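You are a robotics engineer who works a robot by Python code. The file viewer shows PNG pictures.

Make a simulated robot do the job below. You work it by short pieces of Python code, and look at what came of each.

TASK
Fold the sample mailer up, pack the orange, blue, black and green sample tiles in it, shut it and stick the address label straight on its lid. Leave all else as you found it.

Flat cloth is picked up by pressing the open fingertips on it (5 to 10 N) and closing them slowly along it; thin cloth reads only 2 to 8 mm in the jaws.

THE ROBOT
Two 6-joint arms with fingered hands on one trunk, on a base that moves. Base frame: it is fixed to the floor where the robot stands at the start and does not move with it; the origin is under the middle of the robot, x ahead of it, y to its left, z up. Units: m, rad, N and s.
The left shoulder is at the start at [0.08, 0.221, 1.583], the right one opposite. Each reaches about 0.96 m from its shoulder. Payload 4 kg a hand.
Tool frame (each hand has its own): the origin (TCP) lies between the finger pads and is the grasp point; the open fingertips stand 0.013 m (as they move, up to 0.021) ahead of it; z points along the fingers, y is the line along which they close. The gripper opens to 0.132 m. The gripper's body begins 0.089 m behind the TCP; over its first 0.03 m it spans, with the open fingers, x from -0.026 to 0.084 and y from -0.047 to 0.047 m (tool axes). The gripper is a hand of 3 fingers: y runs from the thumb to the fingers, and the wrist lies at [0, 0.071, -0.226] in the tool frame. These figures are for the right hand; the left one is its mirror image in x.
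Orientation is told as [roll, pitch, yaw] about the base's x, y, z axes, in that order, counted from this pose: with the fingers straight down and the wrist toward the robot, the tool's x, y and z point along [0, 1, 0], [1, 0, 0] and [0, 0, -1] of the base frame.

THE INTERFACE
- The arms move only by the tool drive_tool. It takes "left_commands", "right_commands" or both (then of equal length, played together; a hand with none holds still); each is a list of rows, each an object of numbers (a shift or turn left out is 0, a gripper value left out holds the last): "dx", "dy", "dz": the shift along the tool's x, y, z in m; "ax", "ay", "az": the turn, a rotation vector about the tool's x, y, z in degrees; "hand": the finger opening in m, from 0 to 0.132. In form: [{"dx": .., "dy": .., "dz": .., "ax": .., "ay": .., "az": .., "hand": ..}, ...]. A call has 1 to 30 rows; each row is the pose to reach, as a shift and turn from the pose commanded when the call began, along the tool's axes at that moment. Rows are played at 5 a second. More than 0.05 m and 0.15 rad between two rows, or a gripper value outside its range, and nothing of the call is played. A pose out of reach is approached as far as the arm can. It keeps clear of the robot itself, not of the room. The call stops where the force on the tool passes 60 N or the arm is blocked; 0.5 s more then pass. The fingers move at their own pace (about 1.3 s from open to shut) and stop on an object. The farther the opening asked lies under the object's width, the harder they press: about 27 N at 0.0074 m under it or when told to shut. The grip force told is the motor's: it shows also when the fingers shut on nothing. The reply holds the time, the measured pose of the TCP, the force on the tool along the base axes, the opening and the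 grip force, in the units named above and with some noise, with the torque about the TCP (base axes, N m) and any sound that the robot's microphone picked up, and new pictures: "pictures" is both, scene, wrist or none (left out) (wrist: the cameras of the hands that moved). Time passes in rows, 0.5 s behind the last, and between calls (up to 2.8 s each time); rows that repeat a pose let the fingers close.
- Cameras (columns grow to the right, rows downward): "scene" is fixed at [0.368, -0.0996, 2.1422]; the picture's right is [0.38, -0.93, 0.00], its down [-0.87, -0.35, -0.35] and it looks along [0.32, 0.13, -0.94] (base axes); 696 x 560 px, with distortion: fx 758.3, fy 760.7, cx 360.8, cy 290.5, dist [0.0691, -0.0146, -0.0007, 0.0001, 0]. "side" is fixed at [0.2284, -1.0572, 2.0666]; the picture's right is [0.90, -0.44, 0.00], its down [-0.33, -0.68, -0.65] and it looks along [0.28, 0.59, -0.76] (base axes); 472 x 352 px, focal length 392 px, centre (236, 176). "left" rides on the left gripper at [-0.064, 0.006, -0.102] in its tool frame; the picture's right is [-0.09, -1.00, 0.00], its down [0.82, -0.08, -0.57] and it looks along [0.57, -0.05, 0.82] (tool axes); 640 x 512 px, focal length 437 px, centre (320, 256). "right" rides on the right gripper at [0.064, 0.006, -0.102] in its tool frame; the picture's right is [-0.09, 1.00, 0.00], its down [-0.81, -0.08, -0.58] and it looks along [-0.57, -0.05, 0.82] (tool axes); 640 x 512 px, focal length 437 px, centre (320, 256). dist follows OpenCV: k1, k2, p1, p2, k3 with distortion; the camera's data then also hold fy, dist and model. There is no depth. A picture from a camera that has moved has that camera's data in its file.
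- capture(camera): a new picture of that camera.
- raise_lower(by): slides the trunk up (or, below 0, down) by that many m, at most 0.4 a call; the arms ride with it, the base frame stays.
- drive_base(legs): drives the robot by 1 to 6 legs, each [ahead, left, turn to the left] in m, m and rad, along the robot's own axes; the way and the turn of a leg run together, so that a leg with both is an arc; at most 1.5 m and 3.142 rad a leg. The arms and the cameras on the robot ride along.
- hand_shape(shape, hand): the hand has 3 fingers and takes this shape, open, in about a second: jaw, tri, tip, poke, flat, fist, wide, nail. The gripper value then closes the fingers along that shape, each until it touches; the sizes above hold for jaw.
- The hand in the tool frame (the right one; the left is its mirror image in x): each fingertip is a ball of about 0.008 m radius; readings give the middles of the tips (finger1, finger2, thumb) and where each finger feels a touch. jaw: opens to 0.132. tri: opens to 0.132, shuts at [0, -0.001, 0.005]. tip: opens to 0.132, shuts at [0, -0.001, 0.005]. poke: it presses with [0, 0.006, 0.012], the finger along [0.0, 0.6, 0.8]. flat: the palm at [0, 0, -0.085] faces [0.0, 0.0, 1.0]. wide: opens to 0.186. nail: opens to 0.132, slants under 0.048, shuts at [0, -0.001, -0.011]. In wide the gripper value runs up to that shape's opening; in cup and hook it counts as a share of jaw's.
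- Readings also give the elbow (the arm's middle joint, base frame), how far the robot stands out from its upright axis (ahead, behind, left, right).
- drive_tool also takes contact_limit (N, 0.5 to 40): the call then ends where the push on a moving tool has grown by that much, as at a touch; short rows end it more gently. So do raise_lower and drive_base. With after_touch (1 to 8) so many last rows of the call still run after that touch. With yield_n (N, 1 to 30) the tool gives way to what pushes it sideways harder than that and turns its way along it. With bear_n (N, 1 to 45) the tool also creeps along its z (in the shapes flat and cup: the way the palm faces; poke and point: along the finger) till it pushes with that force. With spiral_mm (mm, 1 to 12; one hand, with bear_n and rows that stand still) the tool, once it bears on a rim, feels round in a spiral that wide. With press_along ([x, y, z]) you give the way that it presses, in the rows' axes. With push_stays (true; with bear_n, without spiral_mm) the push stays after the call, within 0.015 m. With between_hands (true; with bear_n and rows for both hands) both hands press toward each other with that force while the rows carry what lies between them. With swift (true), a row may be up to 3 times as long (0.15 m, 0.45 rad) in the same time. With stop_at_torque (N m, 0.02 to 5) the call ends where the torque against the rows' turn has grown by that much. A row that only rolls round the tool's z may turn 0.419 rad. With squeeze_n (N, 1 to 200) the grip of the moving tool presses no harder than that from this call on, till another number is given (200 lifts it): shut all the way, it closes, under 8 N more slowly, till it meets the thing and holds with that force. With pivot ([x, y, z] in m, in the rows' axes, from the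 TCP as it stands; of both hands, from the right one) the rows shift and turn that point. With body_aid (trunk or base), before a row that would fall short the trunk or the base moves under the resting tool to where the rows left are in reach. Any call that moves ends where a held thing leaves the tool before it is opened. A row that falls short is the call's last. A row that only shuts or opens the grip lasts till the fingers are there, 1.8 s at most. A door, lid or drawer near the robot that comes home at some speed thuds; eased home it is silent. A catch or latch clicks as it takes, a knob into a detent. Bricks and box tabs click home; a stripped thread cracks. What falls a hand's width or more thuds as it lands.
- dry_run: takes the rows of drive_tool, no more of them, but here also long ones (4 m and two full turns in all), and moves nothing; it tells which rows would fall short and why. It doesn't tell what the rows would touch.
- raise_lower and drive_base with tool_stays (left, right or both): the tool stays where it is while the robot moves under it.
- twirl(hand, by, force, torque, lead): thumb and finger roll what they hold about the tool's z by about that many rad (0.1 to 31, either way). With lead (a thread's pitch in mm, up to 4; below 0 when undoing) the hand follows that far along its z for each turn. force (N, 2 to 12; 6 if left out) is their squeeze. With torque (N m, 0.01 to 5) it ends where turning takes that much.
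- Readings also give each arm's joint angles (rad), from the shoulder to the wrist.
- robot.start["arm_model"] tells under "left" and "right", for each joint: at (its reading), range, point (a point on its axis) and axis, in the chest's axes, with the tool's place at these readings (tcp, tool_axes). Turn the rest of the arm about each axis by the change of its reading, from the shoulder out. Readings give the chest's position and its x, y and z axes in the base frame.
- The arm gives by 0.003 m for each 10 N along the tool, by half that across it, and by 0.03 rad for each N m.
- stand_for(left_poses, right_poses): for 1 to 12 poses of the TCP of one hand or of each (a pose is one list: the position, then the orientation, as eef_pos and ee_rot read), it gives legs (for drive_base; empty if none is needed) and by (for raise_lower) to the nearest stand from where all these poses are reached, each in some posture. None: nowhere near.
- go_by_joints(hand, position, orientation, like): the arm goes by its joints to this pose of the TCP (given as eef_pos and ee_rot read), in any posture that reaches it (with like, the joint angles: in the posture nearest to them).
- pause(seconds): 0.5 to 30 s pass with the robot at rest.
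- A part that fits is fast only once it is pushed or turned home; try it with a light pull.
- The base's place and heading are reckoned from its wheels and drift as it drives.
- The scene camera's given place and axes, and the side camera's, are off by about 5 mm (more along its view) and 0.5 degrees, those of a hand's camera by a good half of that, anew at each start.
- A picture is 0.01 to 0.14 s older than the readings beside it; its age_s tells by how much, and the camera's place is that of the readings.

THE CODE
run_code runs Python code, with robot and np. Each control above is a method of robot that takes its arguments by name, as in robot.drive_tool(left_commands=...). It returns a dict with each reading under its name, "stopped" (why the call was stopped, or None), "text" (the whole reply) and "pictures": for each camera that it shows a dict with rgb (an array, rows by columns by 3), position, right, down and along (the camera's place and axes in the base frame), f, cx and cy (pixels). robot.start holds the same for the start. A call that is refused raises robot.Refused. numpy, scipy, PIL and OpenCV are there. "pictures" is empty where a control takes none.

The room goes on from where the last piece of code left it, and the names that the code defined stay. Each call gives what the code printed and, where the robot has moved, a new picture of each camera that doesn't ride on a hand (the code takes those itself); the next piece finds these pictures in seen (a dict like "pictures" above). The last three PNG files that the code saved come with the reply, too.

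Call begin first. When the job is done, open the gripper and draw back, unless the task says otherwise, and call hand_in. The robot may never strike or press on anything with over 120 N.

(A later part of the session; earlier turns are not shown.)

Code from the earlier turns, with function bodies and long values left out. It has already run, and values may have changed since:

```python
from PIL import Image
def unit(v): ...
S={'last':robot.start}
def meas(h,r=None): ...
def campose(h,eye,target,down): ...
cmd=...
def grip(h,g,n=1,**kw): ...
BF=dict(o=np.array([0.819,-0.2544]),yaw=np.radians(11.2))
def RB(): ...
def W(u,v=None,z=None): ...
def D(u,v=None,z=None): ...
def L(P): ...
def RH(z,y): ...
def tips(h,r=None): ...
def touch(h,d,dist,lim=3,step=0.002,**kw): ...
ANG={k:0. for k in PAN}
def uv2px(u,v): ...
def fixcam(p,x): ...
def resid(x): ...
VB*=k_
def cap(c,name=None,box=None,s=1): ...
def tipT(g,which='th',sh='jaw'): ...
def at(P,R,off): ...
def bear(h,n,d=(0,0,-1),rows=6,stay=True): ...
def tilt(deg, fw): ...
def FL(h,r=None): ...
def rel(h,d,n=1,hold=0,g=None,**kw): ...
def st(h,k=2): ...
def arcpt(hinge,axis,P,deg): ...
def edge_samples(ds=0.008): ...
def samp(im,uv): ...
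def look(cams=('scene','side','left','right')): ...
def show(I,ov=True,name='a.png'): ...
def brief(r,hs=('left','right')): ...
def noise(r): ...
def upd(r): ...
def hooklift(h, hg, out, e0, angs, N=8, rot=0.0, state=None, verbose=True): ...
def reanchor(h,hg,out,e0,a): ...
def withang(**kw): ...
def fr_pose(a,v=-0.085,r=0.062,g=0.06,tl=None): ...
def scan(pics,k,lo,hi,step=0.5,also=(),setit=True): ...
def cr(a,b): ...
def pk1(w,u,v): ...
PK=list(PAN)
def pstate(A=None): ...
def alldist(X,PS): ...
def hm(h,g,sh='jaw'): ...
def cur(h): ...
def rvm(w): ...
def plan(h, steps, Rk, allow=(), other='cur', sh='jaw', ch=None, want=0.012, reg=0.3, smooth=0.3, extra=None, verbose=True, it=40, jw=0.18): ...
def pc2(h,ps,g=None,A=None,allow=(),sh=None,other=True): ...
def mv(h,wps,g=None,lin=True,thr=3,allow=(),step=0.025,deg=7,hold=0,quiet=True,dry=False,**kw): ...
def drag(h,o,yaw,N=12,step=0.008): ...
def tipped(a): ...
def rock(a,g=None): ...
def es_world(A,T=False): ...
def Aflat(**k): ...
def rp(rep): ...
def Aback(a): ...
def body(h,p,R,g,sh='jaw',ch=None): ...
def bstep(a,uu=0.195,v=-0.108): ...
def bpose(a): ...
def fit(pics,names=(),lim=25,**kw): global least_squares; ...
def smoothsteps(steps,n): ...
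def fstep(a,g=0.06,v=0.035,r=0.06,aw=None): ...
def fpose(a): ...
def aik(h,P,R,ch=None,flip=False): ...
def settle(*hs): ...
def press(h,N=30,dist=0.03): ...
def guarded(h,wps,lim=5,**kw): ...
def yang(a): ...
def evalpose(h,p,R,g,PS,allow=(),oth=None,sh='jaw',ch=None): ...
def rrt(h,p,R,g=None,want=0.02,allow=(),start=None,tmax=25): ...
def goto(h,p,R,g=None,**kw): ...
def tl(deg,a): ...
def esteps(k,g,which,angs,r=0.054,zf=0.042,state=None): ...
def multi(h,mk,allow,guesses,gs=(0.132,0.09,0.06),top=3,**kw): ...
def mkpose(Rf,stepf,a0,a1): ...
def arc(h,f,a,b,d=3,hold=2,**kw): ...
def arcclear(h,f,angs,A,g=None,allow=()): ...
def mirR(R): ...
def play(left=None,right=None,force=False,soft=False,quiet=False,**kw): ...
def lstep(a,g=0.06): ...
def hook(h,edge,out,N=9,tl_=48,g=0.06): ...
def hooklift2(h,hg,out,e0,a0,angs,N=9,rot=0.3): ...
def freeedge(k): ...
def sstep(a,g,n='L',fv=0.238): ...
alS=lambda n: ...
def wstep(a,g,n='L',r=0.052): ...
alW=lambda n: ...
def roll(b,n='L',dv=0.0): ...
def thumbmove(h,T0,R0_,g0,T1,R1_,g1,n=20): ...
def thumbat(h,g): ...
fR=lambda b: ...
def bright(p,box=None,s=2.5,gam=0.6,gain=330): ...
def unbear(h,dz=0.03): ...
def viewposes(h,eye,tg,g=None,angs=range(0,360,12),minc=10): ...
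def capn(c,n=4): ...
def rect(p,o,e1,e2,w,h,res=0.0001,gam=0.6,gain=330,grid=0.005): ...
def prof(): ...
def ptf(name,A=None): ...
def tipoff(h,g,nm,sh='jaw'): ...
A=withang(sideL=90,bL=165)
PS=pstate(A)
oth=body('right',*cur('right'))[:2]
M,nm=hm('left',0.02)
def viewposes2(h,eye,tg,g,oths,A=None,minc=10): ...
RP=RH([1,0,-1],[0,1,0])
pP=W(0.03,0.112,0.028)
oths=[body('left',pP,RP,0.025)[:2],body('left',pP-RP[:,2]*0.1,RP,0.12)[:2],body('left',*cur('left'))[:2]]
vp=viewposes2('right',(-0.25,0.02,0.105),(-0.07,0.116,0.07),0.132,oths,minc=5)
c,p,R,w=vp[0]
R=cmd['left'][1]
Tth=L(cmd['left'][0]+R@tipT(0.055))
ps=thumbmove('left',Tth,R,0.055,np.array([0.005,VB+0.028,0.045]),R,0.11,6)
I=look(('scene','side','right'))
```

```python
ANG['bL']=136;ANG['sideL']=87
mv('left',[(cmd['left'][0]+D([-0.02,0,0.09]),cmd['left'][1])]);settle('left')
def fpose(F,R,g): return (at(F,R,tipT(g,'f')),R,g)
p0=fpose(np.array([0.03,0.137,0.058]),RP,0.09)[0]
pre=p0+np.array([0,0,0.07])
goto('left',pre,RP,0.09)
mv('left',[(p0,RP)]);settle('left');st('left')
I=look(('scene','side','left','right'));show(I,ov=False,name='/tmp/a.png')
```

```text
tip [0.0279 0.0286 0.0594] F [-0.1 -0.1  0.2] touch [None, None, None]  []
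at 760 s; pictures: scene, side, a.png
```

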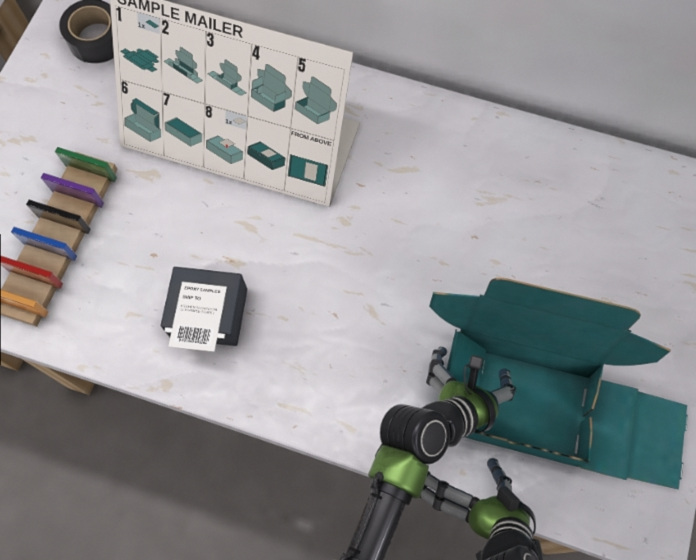

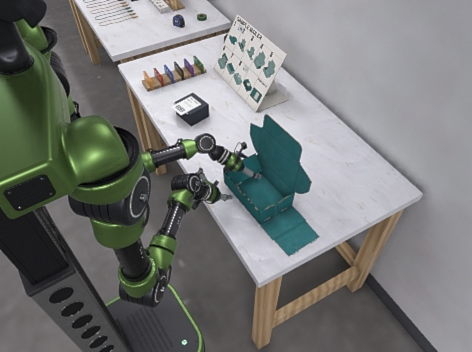

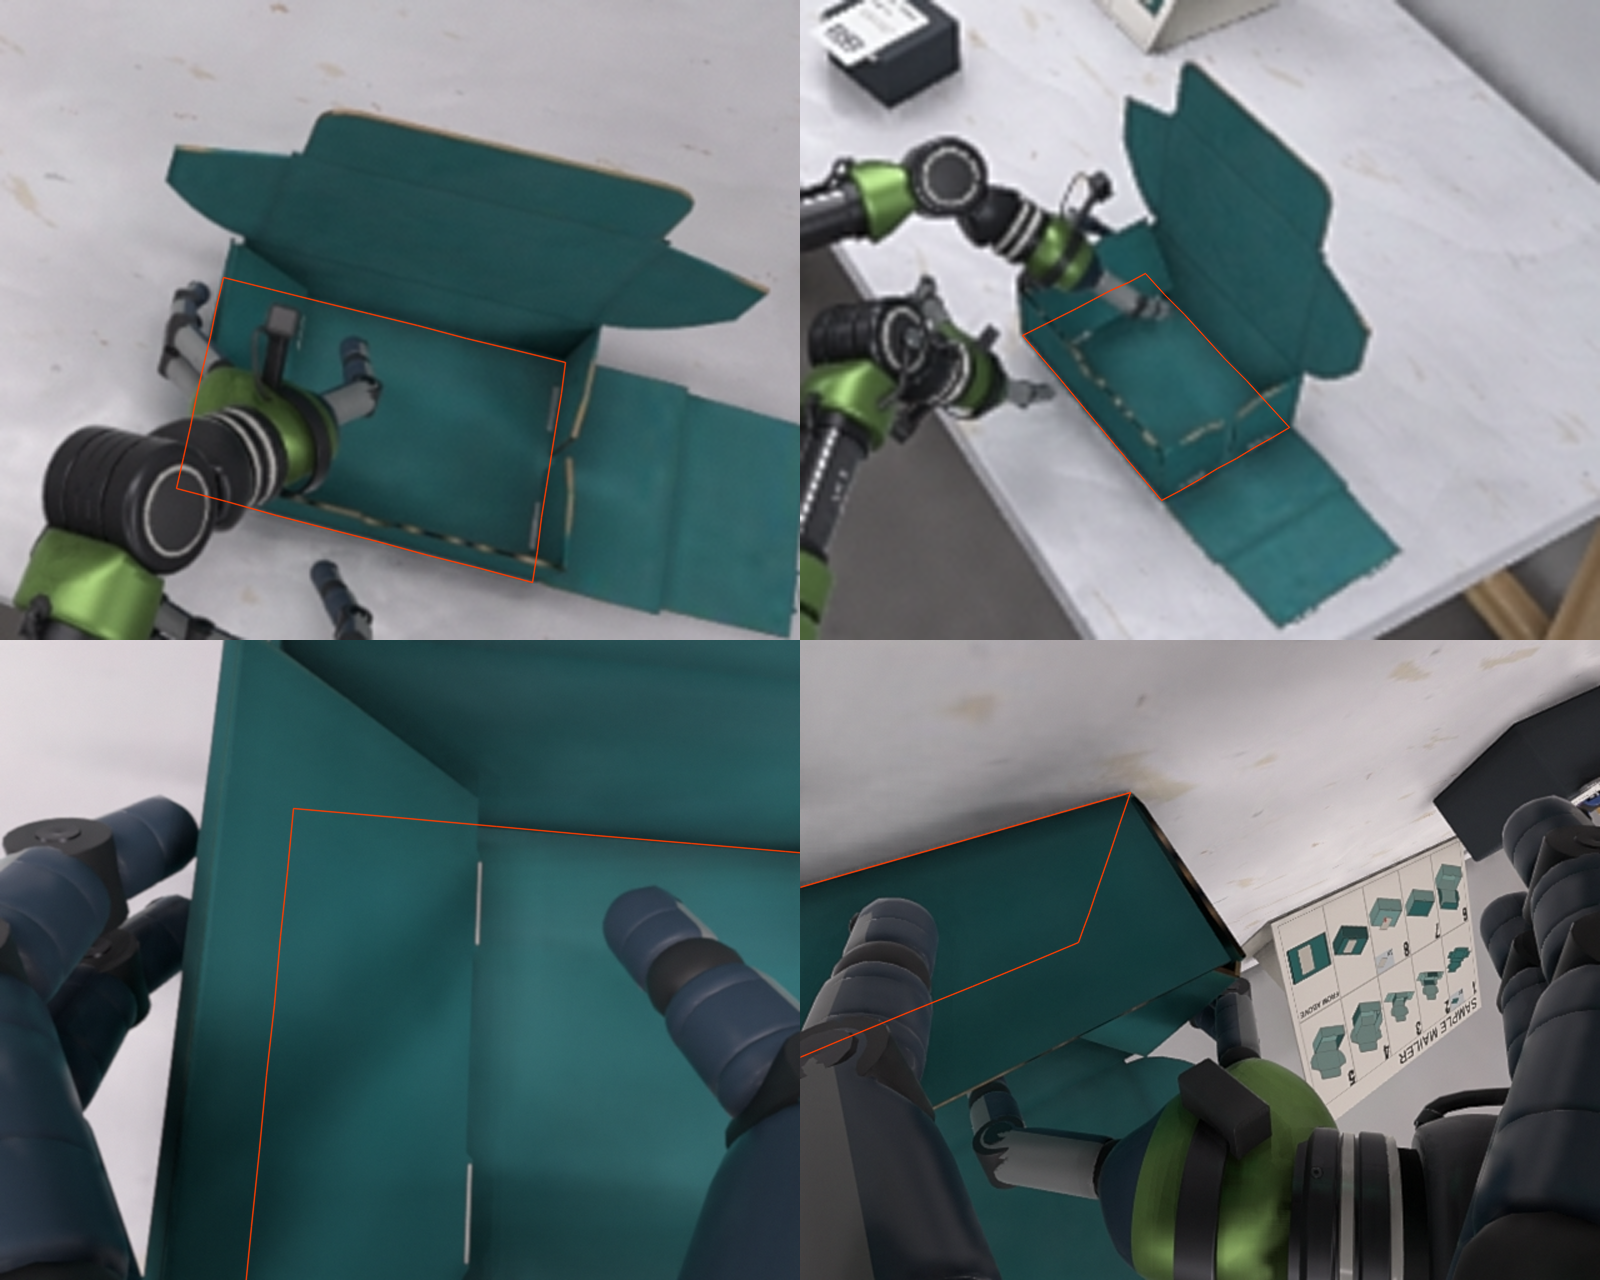

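```python
def prof(): return rect(capn('right',3),(-0.073,0.129,0.092),(0,-1,0),(0,0,-1),0.025,0.02,0.00005)
ps=[fpose(np.array([0.03,v,z]),RP,g) for g,z,v in [(0.075,0.058,0.134),(0.06,0.058,0.132),(0.05,0.056,0.131),(0.042,0.054,0.130),(0.035,0.051,0.129),(0.028,0.048,0.1285),(0.022,0.045,0.1285)]]
play(left=ps+[ps[-1]],quiet=True);st('left');print(tips('left'),S['last']['left_finger_gap'],L(meas('left')[0]),L(cmd['left'][0]))
ims=[prof()]
r=touch('left',[0,0,-1],0.022,lim=6,quiet=True);st('left');print(tips('left'),L(meas('left')[0]))
ims.append(prof())
Image.fromarray(np.hstack(ims)).save('/tmp/a.png');cap('right','/tmp/b.png',(200,150,500,400),3)
```

```text
tip [0.0304 0.0925 0.0453] F [0.2 0.8 0.3] touch [[0.0397, 0.1241, 0.0523], [0.0238, 0.1238, 0.0359], [0.0297, 0.1009, 0.0426]]  []
[[0.0406 0.1321 0.0525]
 [0.0237 0.1317 0.0348]
 [0.0304 0.0925 0.0453]] 0.0281 [0.0291 0.1119 0.0466] [0.0265 0.1095 0.0485]
  tip [0.0318 0.0931 0.0275] F [-0.5 -0.4  2.4] touch [None, None, [0.0316, 0.1012, 0.0269]] stopped in row 11 (left hand): the force on the tool changed by as much as was asked; the commanded pose now lies on the row's line, as far along as the tool got []
[[0.042  0.1255 0.035 ]
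 [0.0237 0.1253 0.0186]
 [0.0318 0.0931 0.0275]] [0.0289 0.1096 0.0308]
at 766 s; pictures: scene, side, a.png, b.png
```

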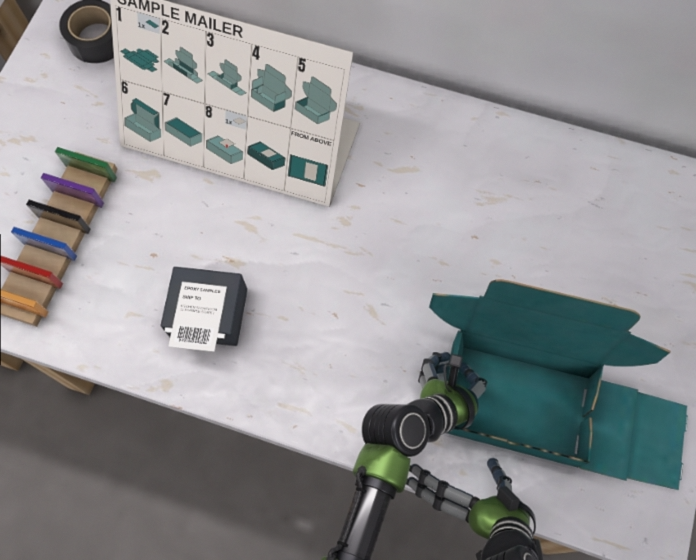

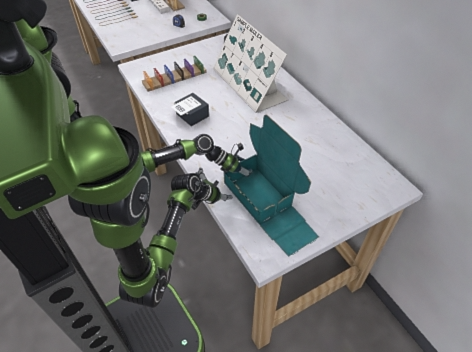

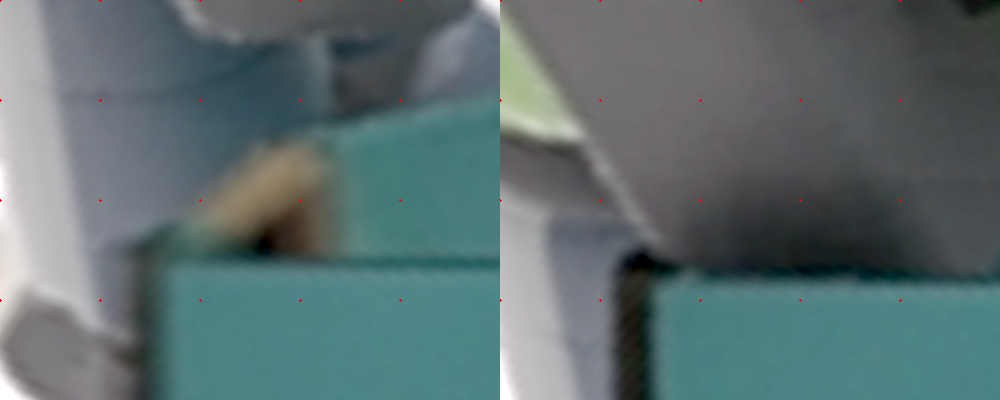

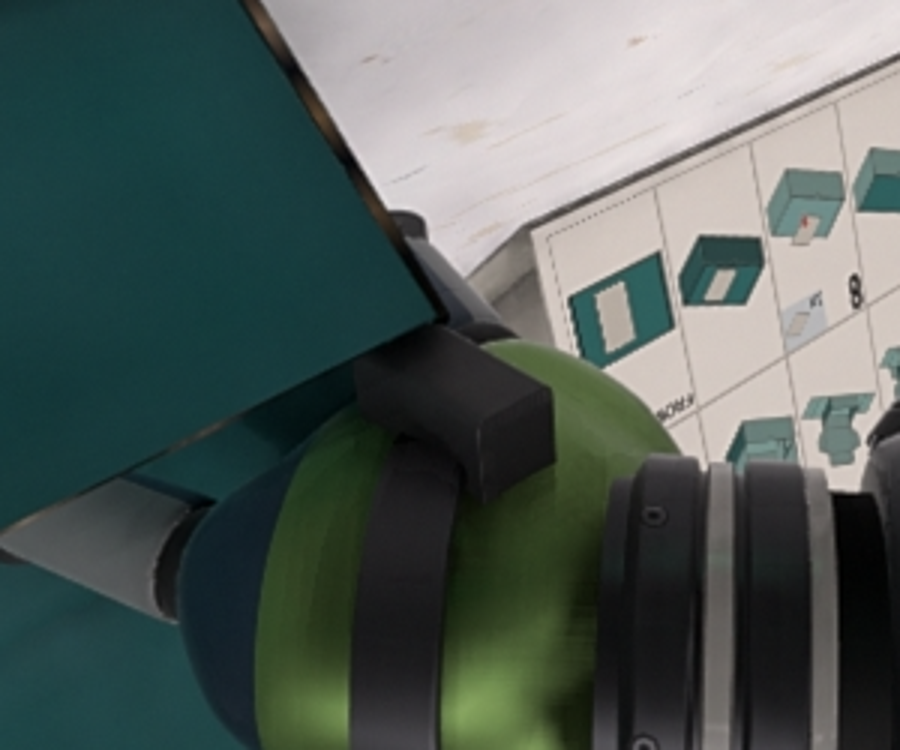

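```python
print([k for k in S['last'] if k.startswith('left')])
def wrench(h):
    r=upd(robot.pause(seconds=0.5));k=[k for k in r if k.startswith(h) and 'torque' in k][0];return FL(h),np.array(r[k])@RB()
print(wrench('left'))
for i in range(3):
    rel('left',[0,0,-0.002],1,2);F,T=wrench('left');print(F,T.round(3),L(meas('left')[0]),'contact du',round(-T[1]/F[2],3),'dv',round(T[0]/F[2],3))
cap('right','/tmp/b.png',(200,150,500,400),3);cap('left','/tmp/a.png',None,1.5)
```

```text
['left_eef_pos', 'left_ee_rot', 'left_force', 'left_torque', 'left_finger_gap', 'left_grip_force', 'left_shape', 'left_fingertips', 'left_touch', 'left_joint angles', 'left_elbow', "left joints allow a turn about the tool's z of"]
(array([-0.6, -1.2,  2.5]), array([0.03  , 0.2079, 0.04  ]))
[-0.6 -0.5  5.7] [0.019 0.412 0.04 ] [0.0271 0.1111 0.0295] contact du -0.072 dv 0.003
[-0.6 -0.7  8.6] [0.076 0.595 0.07 ] [0.0293 0.111  0.0296] contact du -0.069 dv 0.009
[-0.8 -0.8 11.4] [0.052 0.781 0.08 ] [0.0281 0.1105 0.0294] contact du -0.068 dv 0.005
at 770 s; pictures: scene, side, b.png, a.png
```

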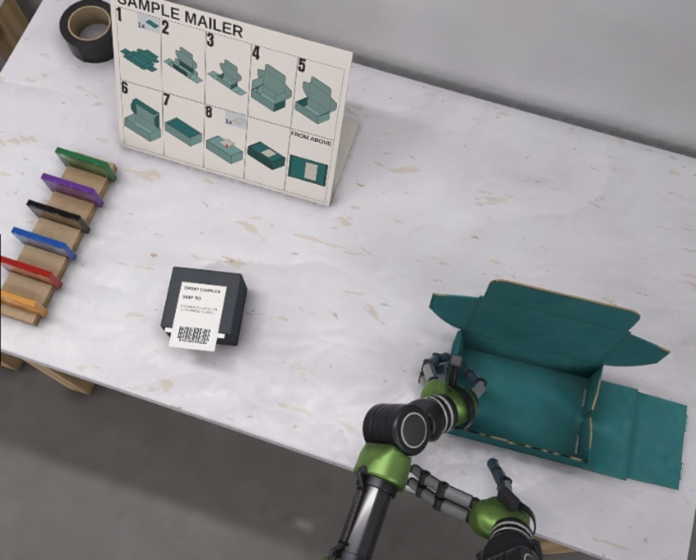

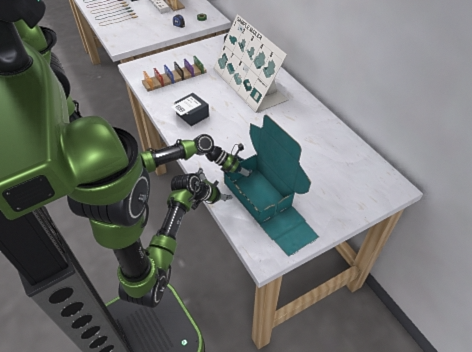

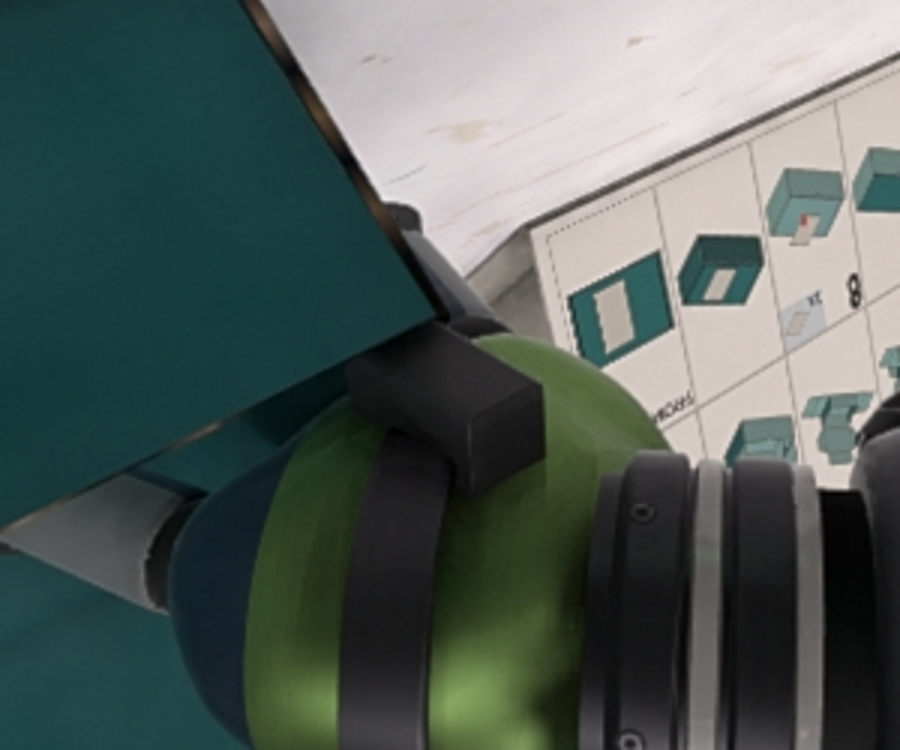

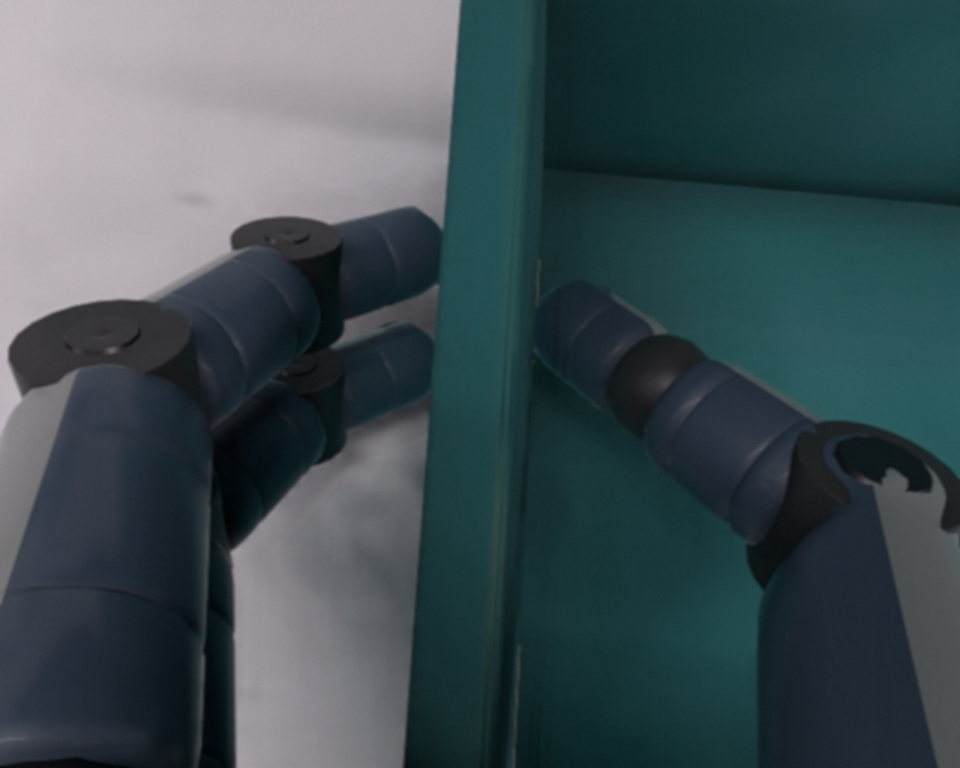

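```python
p,R=meas('left');cpt=R.T@(W(-0.040,0.114,0.083)-p)
def cz():
    ps=[]
    for i in range(2):
        F,T=wrench('left');p,R=meas('left');ps.append(L(p+R@cpt))
    return F,np.mean(ps,0).round(4),L(p).round(4)
print(cz())
for i in range(7):
    r=rel('left',[0,0,-0.003],2,1,soft=True);o=cz();print(o,tips('left')[1][2],S['last']['left_finger_gap'])
    if o[0][2]>38 or r['bad']: break
cap('right','/tmp/b.png',(200,150,500,400),3);cap('left','/tmp/a.png',None,1.5)
```

```text
(array([-0.7, -0.6, 11.4]), array([-0.04 ,  0.114,  0.083]), array([0.0282, 0.1105, 0.0294]))
(array([-2.8, -1.6, 15.2]), array([-0.0397,  0.1129,  0.0817]), array([0.0282, 0.1097, 0.0278])) 0.015771822274513125 0.0165
(array([-3.1, -1.5, 17.4]), array([-0.0396,  0.1142,  0.0795]), array([0.0281, 0.1112, 0.0254])) 0.013377434163609148 0.0161
(array([-4.1, -1.8, 23.3]), array([-0.0384,  0.1132,  0.0788]), array([0.0289, 0.1104, 0.0242])) 0.012246810187519164 0.0161
(array([-3.6, -2.4, 28. ]), array([-0.04  ,  0.113 ,  0.0787]), array([0.0269, 0.1103, 0.0235])) 0.011606574114856882 0.0161
(array([-4.1, -2.5, 31.4]), array([-0.0393,  0.1133,  0.0775]), array([0.0272, 0.1108, 0.0219])) 0.010071658380583548 0.0161
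(array([-3.3,  0.4, 26.3]), array([-0.0399,  0.114 ,  0.0721]), array([0.0291, 0.1116, 0.0196])) 0.00990805297869346 0.0181
(array([-4.3, -0.4, 31.7]), array([-0.04  ,  0.114 ,  0.0718]), array([0.0292, 0.1116, 0.0195])) 0.009798757925184254 0.0185
at 784 s; pictures: scene, side, b.png, a.png
```

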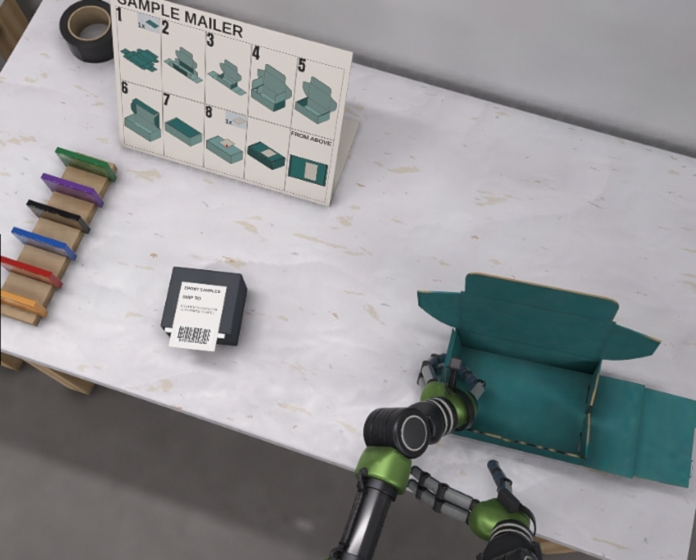

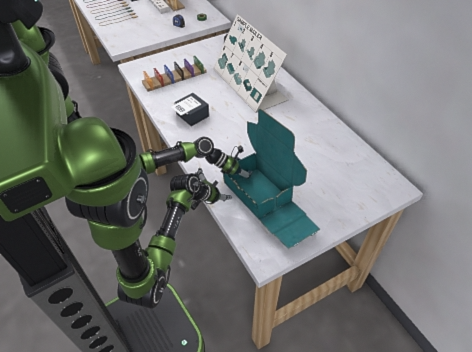

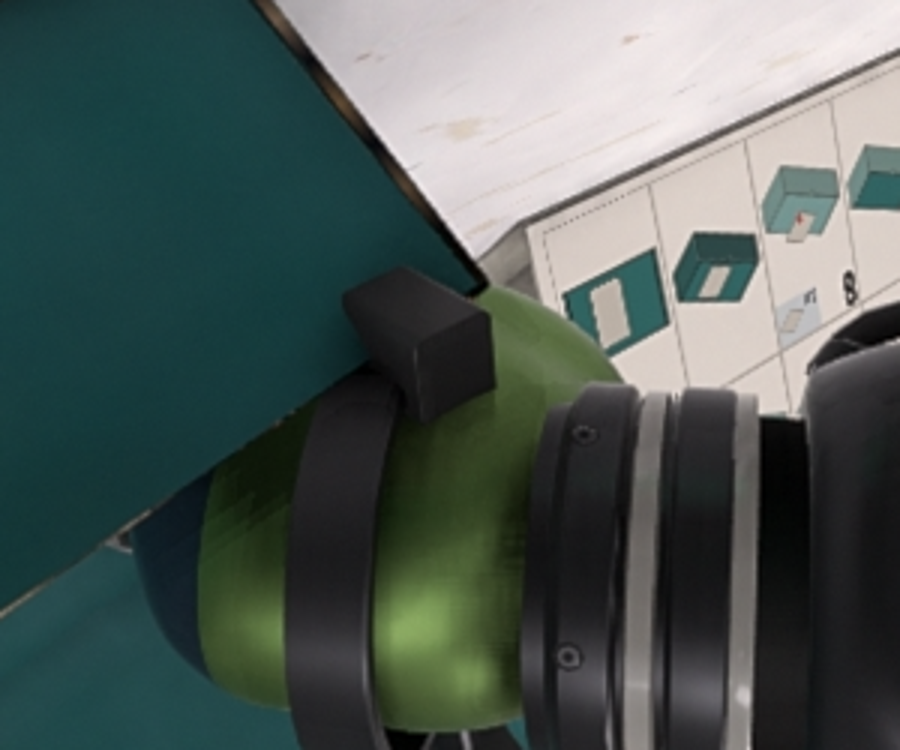

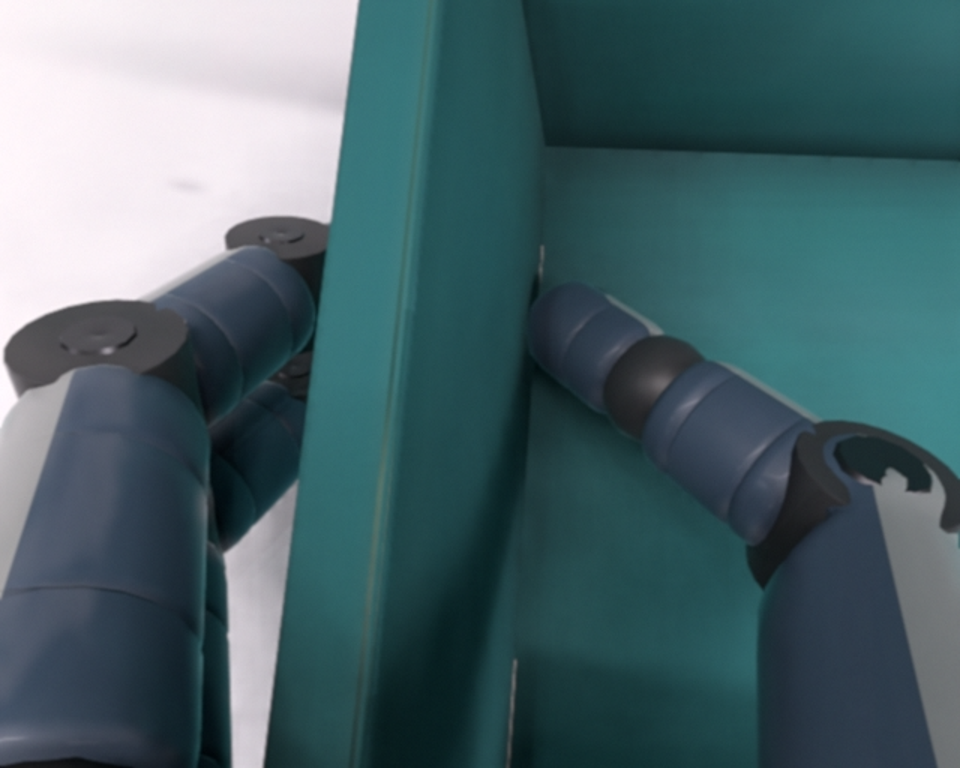

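```python
for i in range(6):
    r=rel('left',[0,0,0.006],3,1,soft=True);o=cz();print(o,S['last']['left_finger_gap'])
st('left')
I=look(('scene','side','left','right'));show(I,ov=False,name='/tmp/a.png');Image.fromarray(prof()).save('/tmp/b.png')
```

```text
(array([-2.8,  0. , 20.4]), array([-0.0399,  0.1142,  0.0722]), array([0.0291, 0.1116, 0.0197])) 0.0183
(array([-2. ,  0.1,  9.7]), array([-0.0403,  0.1146,  0.0726]), array([0.0287, 0.1116, 0.0201])) 0.0178
(array([ 0.3, -0.5,  0.8]), array([-0.0417,  0.1146,  0.0751]), array([0.0274, 0.1109, 0.0228])) 0.0165
(array([-0.3,  0.3,  0.1]), array([-0.0412,  0.1152,  0.0789]), array([0.0279, 0.1115, 0.0267])) 0.0164
(array([ 0.3,  0.6, -0.4]), array([-0.0414,  0.1151,  0.0872]), array([0.0278, 0.1113, 0.035 ])) 0.0164
(array([0.2, 0.2, 0.1]), array([-0.041 ,  0.1148,  0.0917]), array([0.0283, 0.1109, 0.0396])) 0.0164
  tip [0.0312 0.0945 0.0368] F [0.2 0.2 0.1] touch [None, [0.0225, 0.1196, 0.0286], None]  []
at 795 s; pictures: scene, side, a.png, b.png
```

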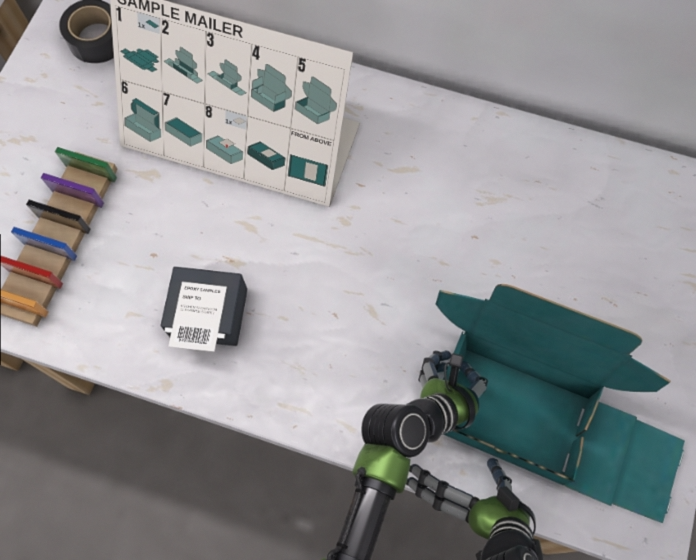

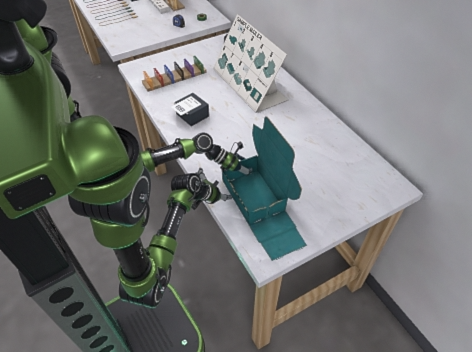

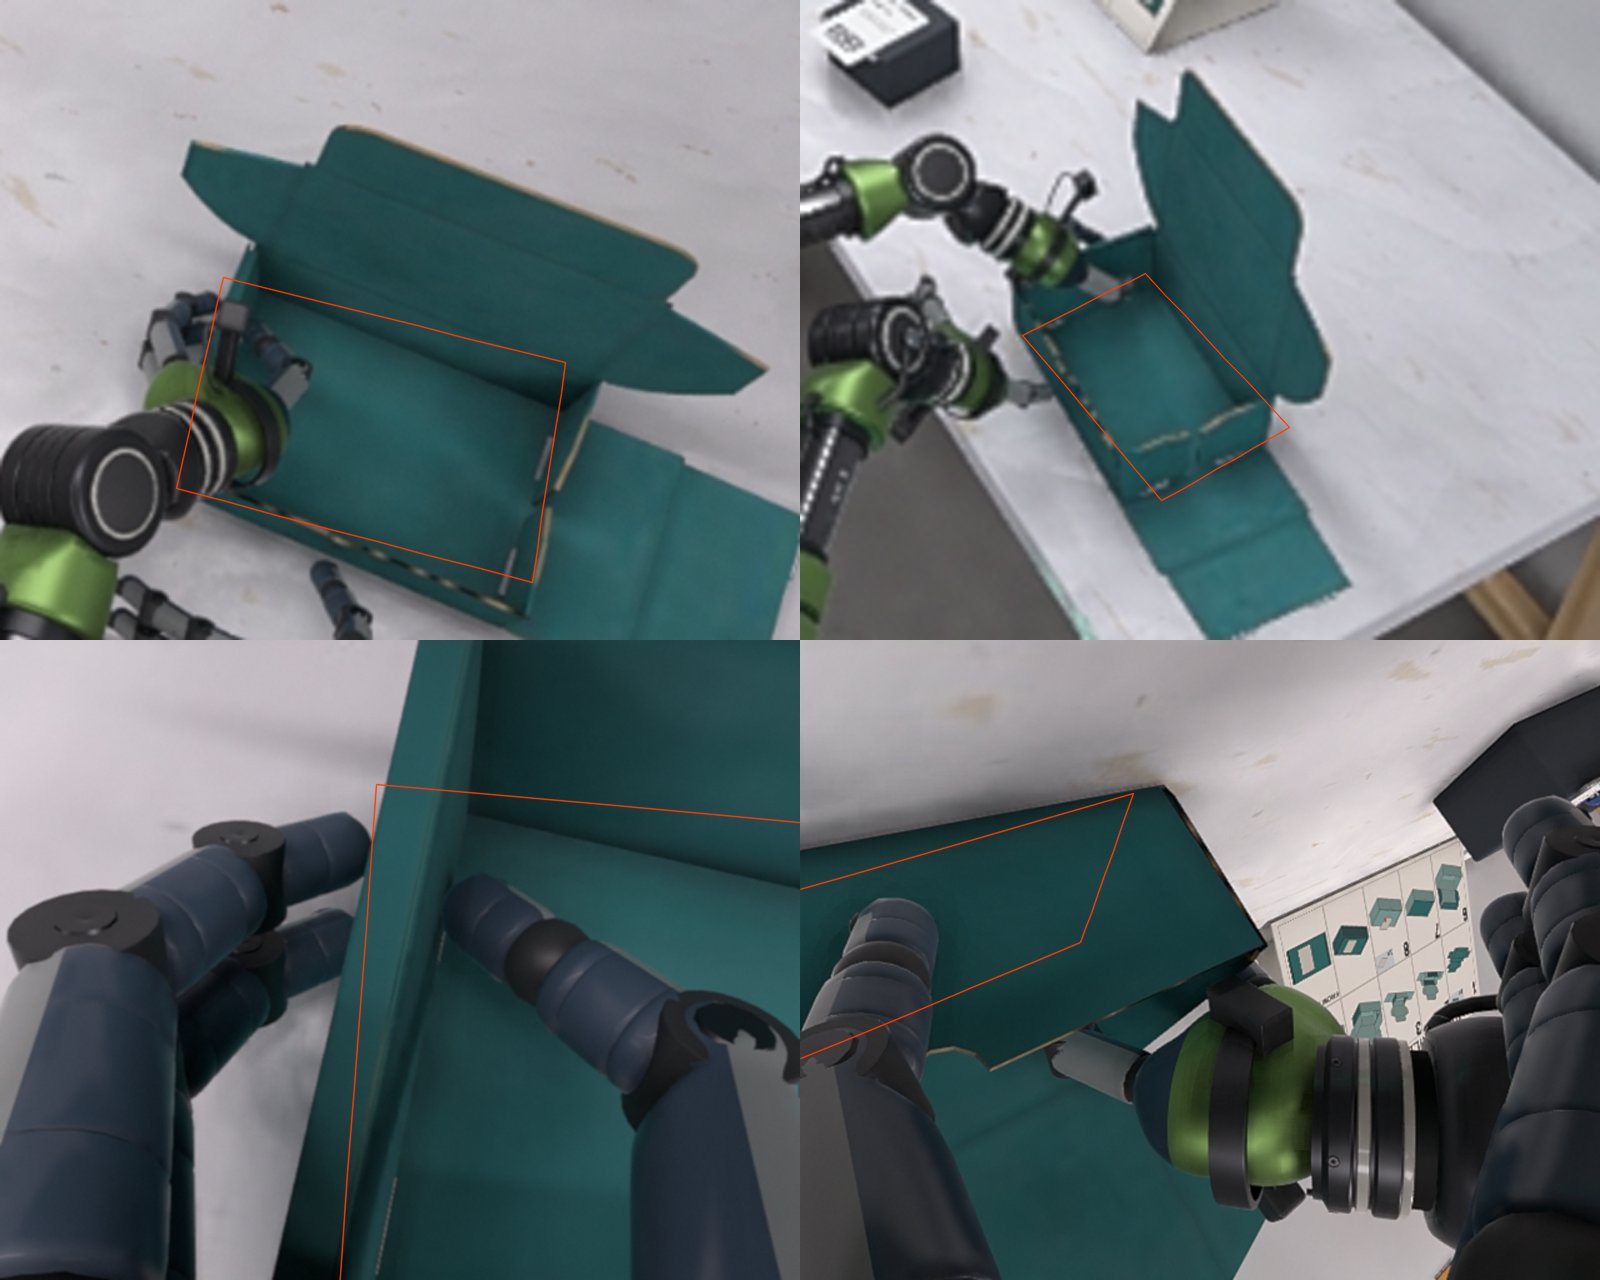

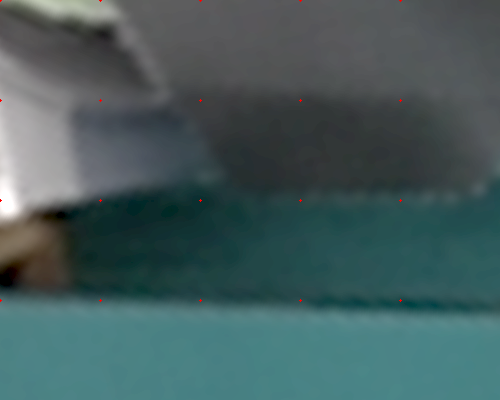

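```python
piv=W(0.03,0.114,0)[:2];dy=np.radians(-9);Q=np.array([[np.cos(dy),-np.sin(dy)],[np.sin(dy),np.cos(dy)]])
BF['o']=piv+Q@(BF['o']-piv);BF['yaw']+=dy;ANG.update(sideL=90,bL=170)
fit(list(I.values()),['back','sideR']);fit(list(I.values()),['back','sideR','front'],search=(0.004,0.003))
show(I,name='/tmp/a.png');Image.fromarray(rect(capn('right'),(-0.073,0.135,0.095),(0,-1,0),(0,0,-1),0.04,0.03,0.00005)).save('/tmp/b.png')
print(tips('left'))
```

```text
fit n [210, 277, 15, 34] med 0.49 o [ 0.6974 -0.2401] yaw -0.03 {'back': (86.7, np.int64(18)), 'sideR': (2.9, np.int64(35))}
fit n [210, 279, 15, 40] med 0.48 o [ 0.6975 -0.24  ] yaw -0.06 {'back': (86.8, np.int64(18)), 'sideR': (3.1, np.int64(34)), 'front': (86.1, np.int64(61))}
[[0.0403 0.1307 0.0435]
 [0.0234 0.1281 0.0276]
 [0.036  0.0961 0.0368]]
at 795 s; pictures: a.png, b.png
```

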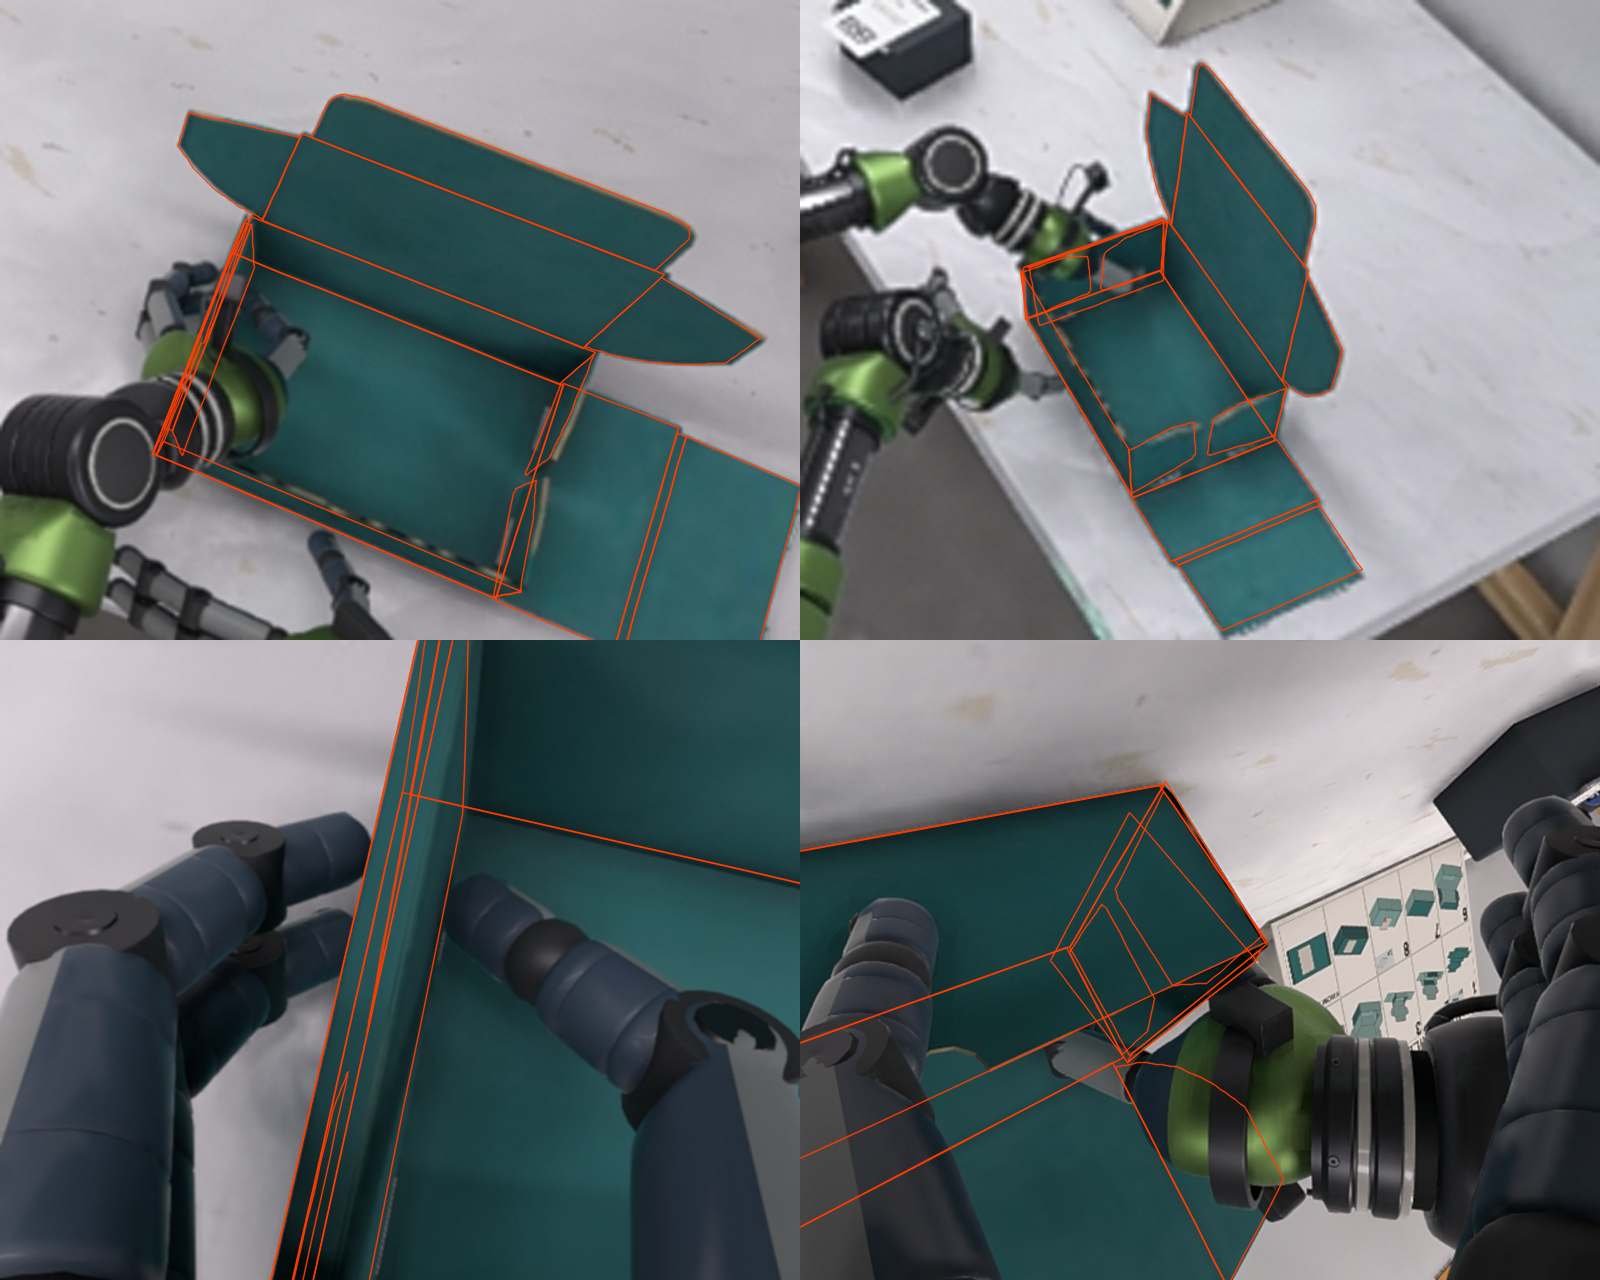

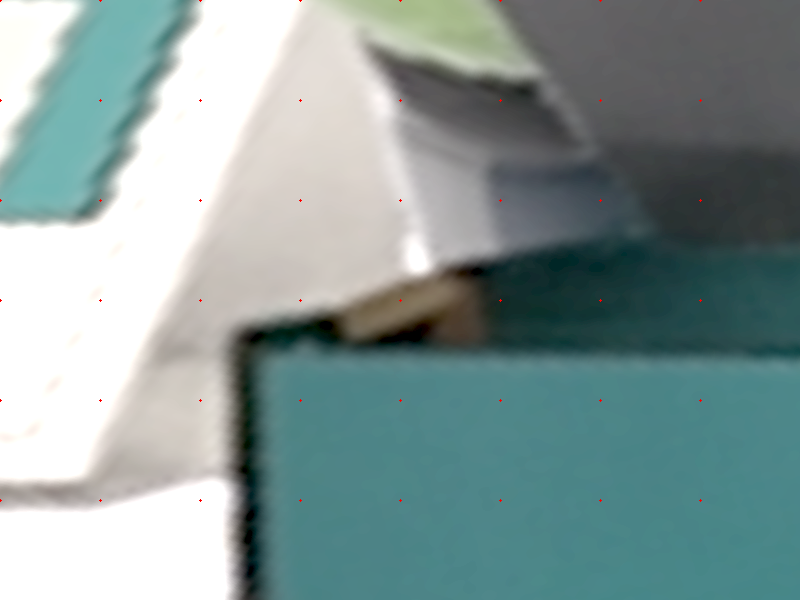

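```python
RP=RH([1,0,-1],[0,1,0])
ps=[(W(0.032,0.112,0.040),RP)]
mv('left',ps,allow=[(('sideL','inL','topL','efL','ebL'),None,0.05)],deg=2,hold=1);settle('left')
mv('left',[(W(0.032,0.113,0.034),RP)],allow=[(('sideL','inL','topL','efL','ebL'),None,0.05)],hold=1)
r=grip('left',0.0,3);st('left');print(S['last']['left_finger_gap'],L(meas('left')[0]))
cap('left','/tmp/a.png',None,1.5);Image.fromarray(prof()).save('/tmp/b.png')
```

```text
left L [0.0315 0.1136 0.0334] F [-0.1  0.1  0. ] gap 0.0133 g 26.8 q [-0.05  0.13  1.38  0.94 -1.04  0.85]
  tip [0.032  0.1008 0.0335] F [-0.1  0.1  0. ] touch [[0.0417, 0.116, 0.0396], [0.0265, 0.1154, 0.0214], [0.0315, 0.1068, 0.0328]]  []
0.0133 [0.0315 0.1136 0.0334]
at 800 s; pictures: scene, side, a.png, b.png
```

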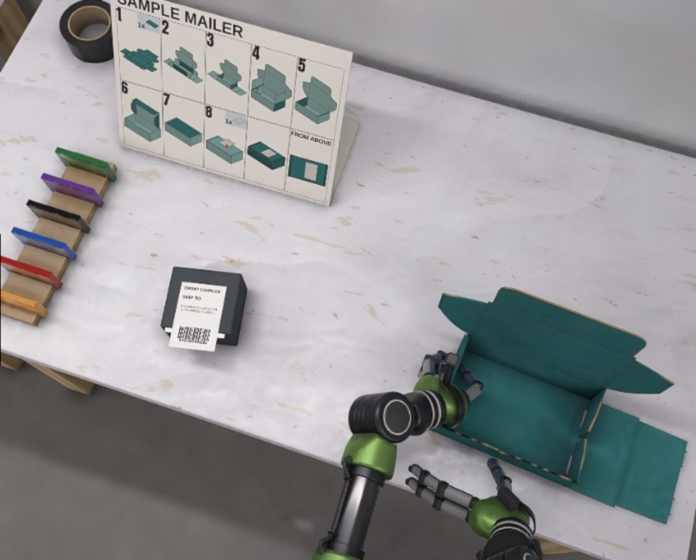

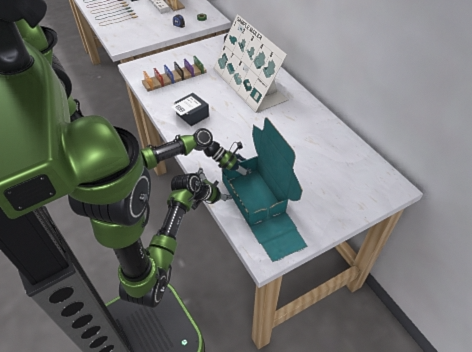

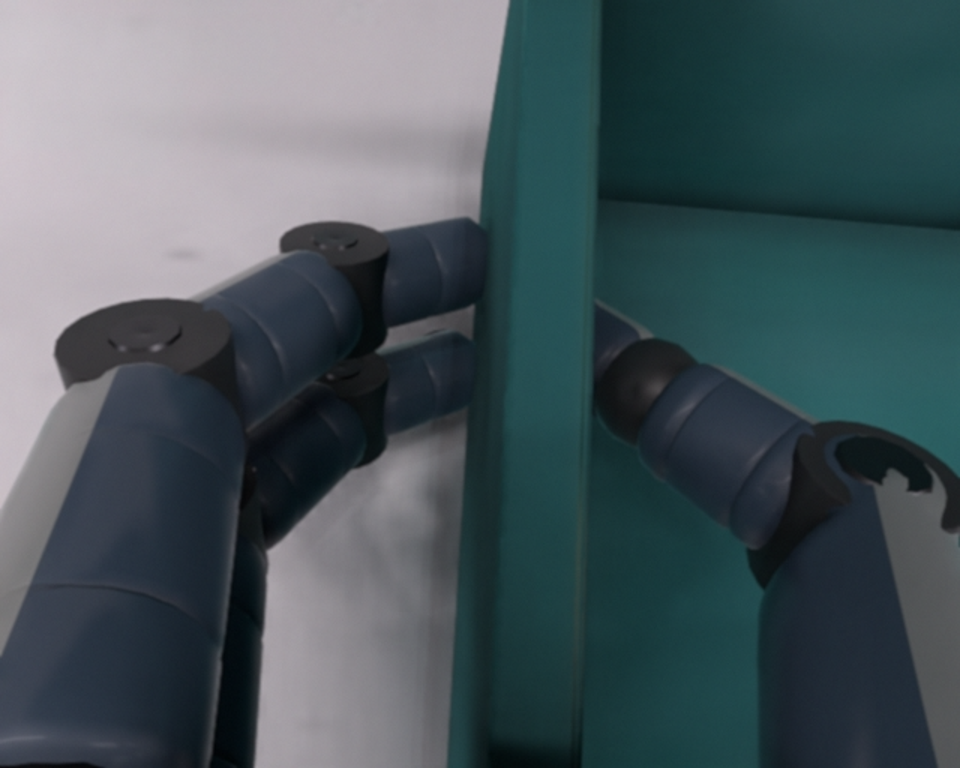

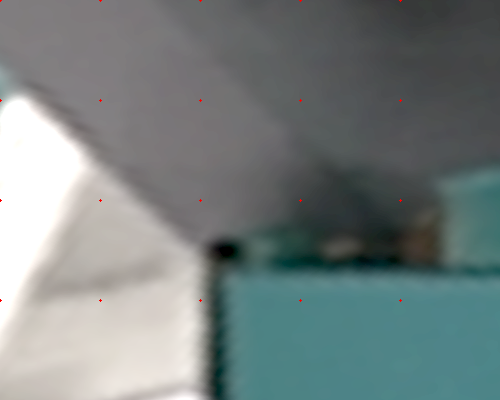

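```python
r=touch('left',[0,0,-1],0.012,lim=4,quiet=True);print(cz(),S['last']['left_finger_gap'])
for i in range(9):
    r=rel('left',[0,0,-0.003],2,1,soft=True);o=cz();F,T=wrench('left');print(o,T.round(2),tips('left')[1][2].round(4),S['last']['left_finger_gap'])
    if o[0][2]>38 or r['bad'] or 'click' in r['text'] or tips('left')[1][2]<0.0105: break
cap('right','/tmp/b.png',(200,150,500,400),3);cap('left','/tmp/a.png',None,1.5)
```

```text
(array([0.5, 0.6, 0.7]), array([-0.0381,  0.1171,  0.0844]), array([0.0311, 0.1132, 0.0323])) 0.0135
(array([-0.1, -1.3,  6. ]), array([-0.0383,  0.1173,  0.0839]), array([0.0312, 0.1134, 0.032 ])) [ 0.01 -0.02 -0.04] 0.0211 0.0135
(array([-1.5,  1. , 11.7]), array([-0.0373,  0.1172,  0.0832]), array([0.0323, 0.1133, 0.0316])) [ 0.03 -0.03 -0.02] 0.0206 0.0138
(array([-2.6,  0.7, 15.8]), array([-0.0372,  0.1172,  0.0827]), array([0.0325, 0.1133, 0.0313])) [ 0.   -0.01 -0.03] 0.0203 0.0143
(array([-2.6, -0.1, 19.8]), array([-0.0381,  0.1167,  0.0822]), array([0.0316, 0.1127, 0.0308])) [-0.    0.04  0.02] 0.0198 0.0145
(array([-3.2,  0.9, 24.4]), array([-0.0381,  0.1166,  0.0819]), array([0.0317, 0.1126, 0.0306])) [-0.05  0.1   0.01] 0.0196 0.0146
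(array([-3.7,  0.4, 30.1]), array([-0.0383,  0.1162,  0.0804]), array([0.0316, 0.1122, 0.0292])) [-0.09  0.26 -0.08] 0.0182 0.015
(array([-3.9,  0.5, 33.8]), array([-0.0376,  0.1172,  0.0814]), array([0.0321, 0.113 , 0.03  ])) [-0.09  0.41 -0.02] 0.0189 0.0155
(array([-1.8, -0.8, 38.8]), array([-0.0378,  0.1164,  0.0798]), array([0.0316, 0.1123, 0.0279])) [-0.09  0.77 -0.08] 0.018 0.0155
at 820 s; pictures: scene, side, b.png, a.png
```

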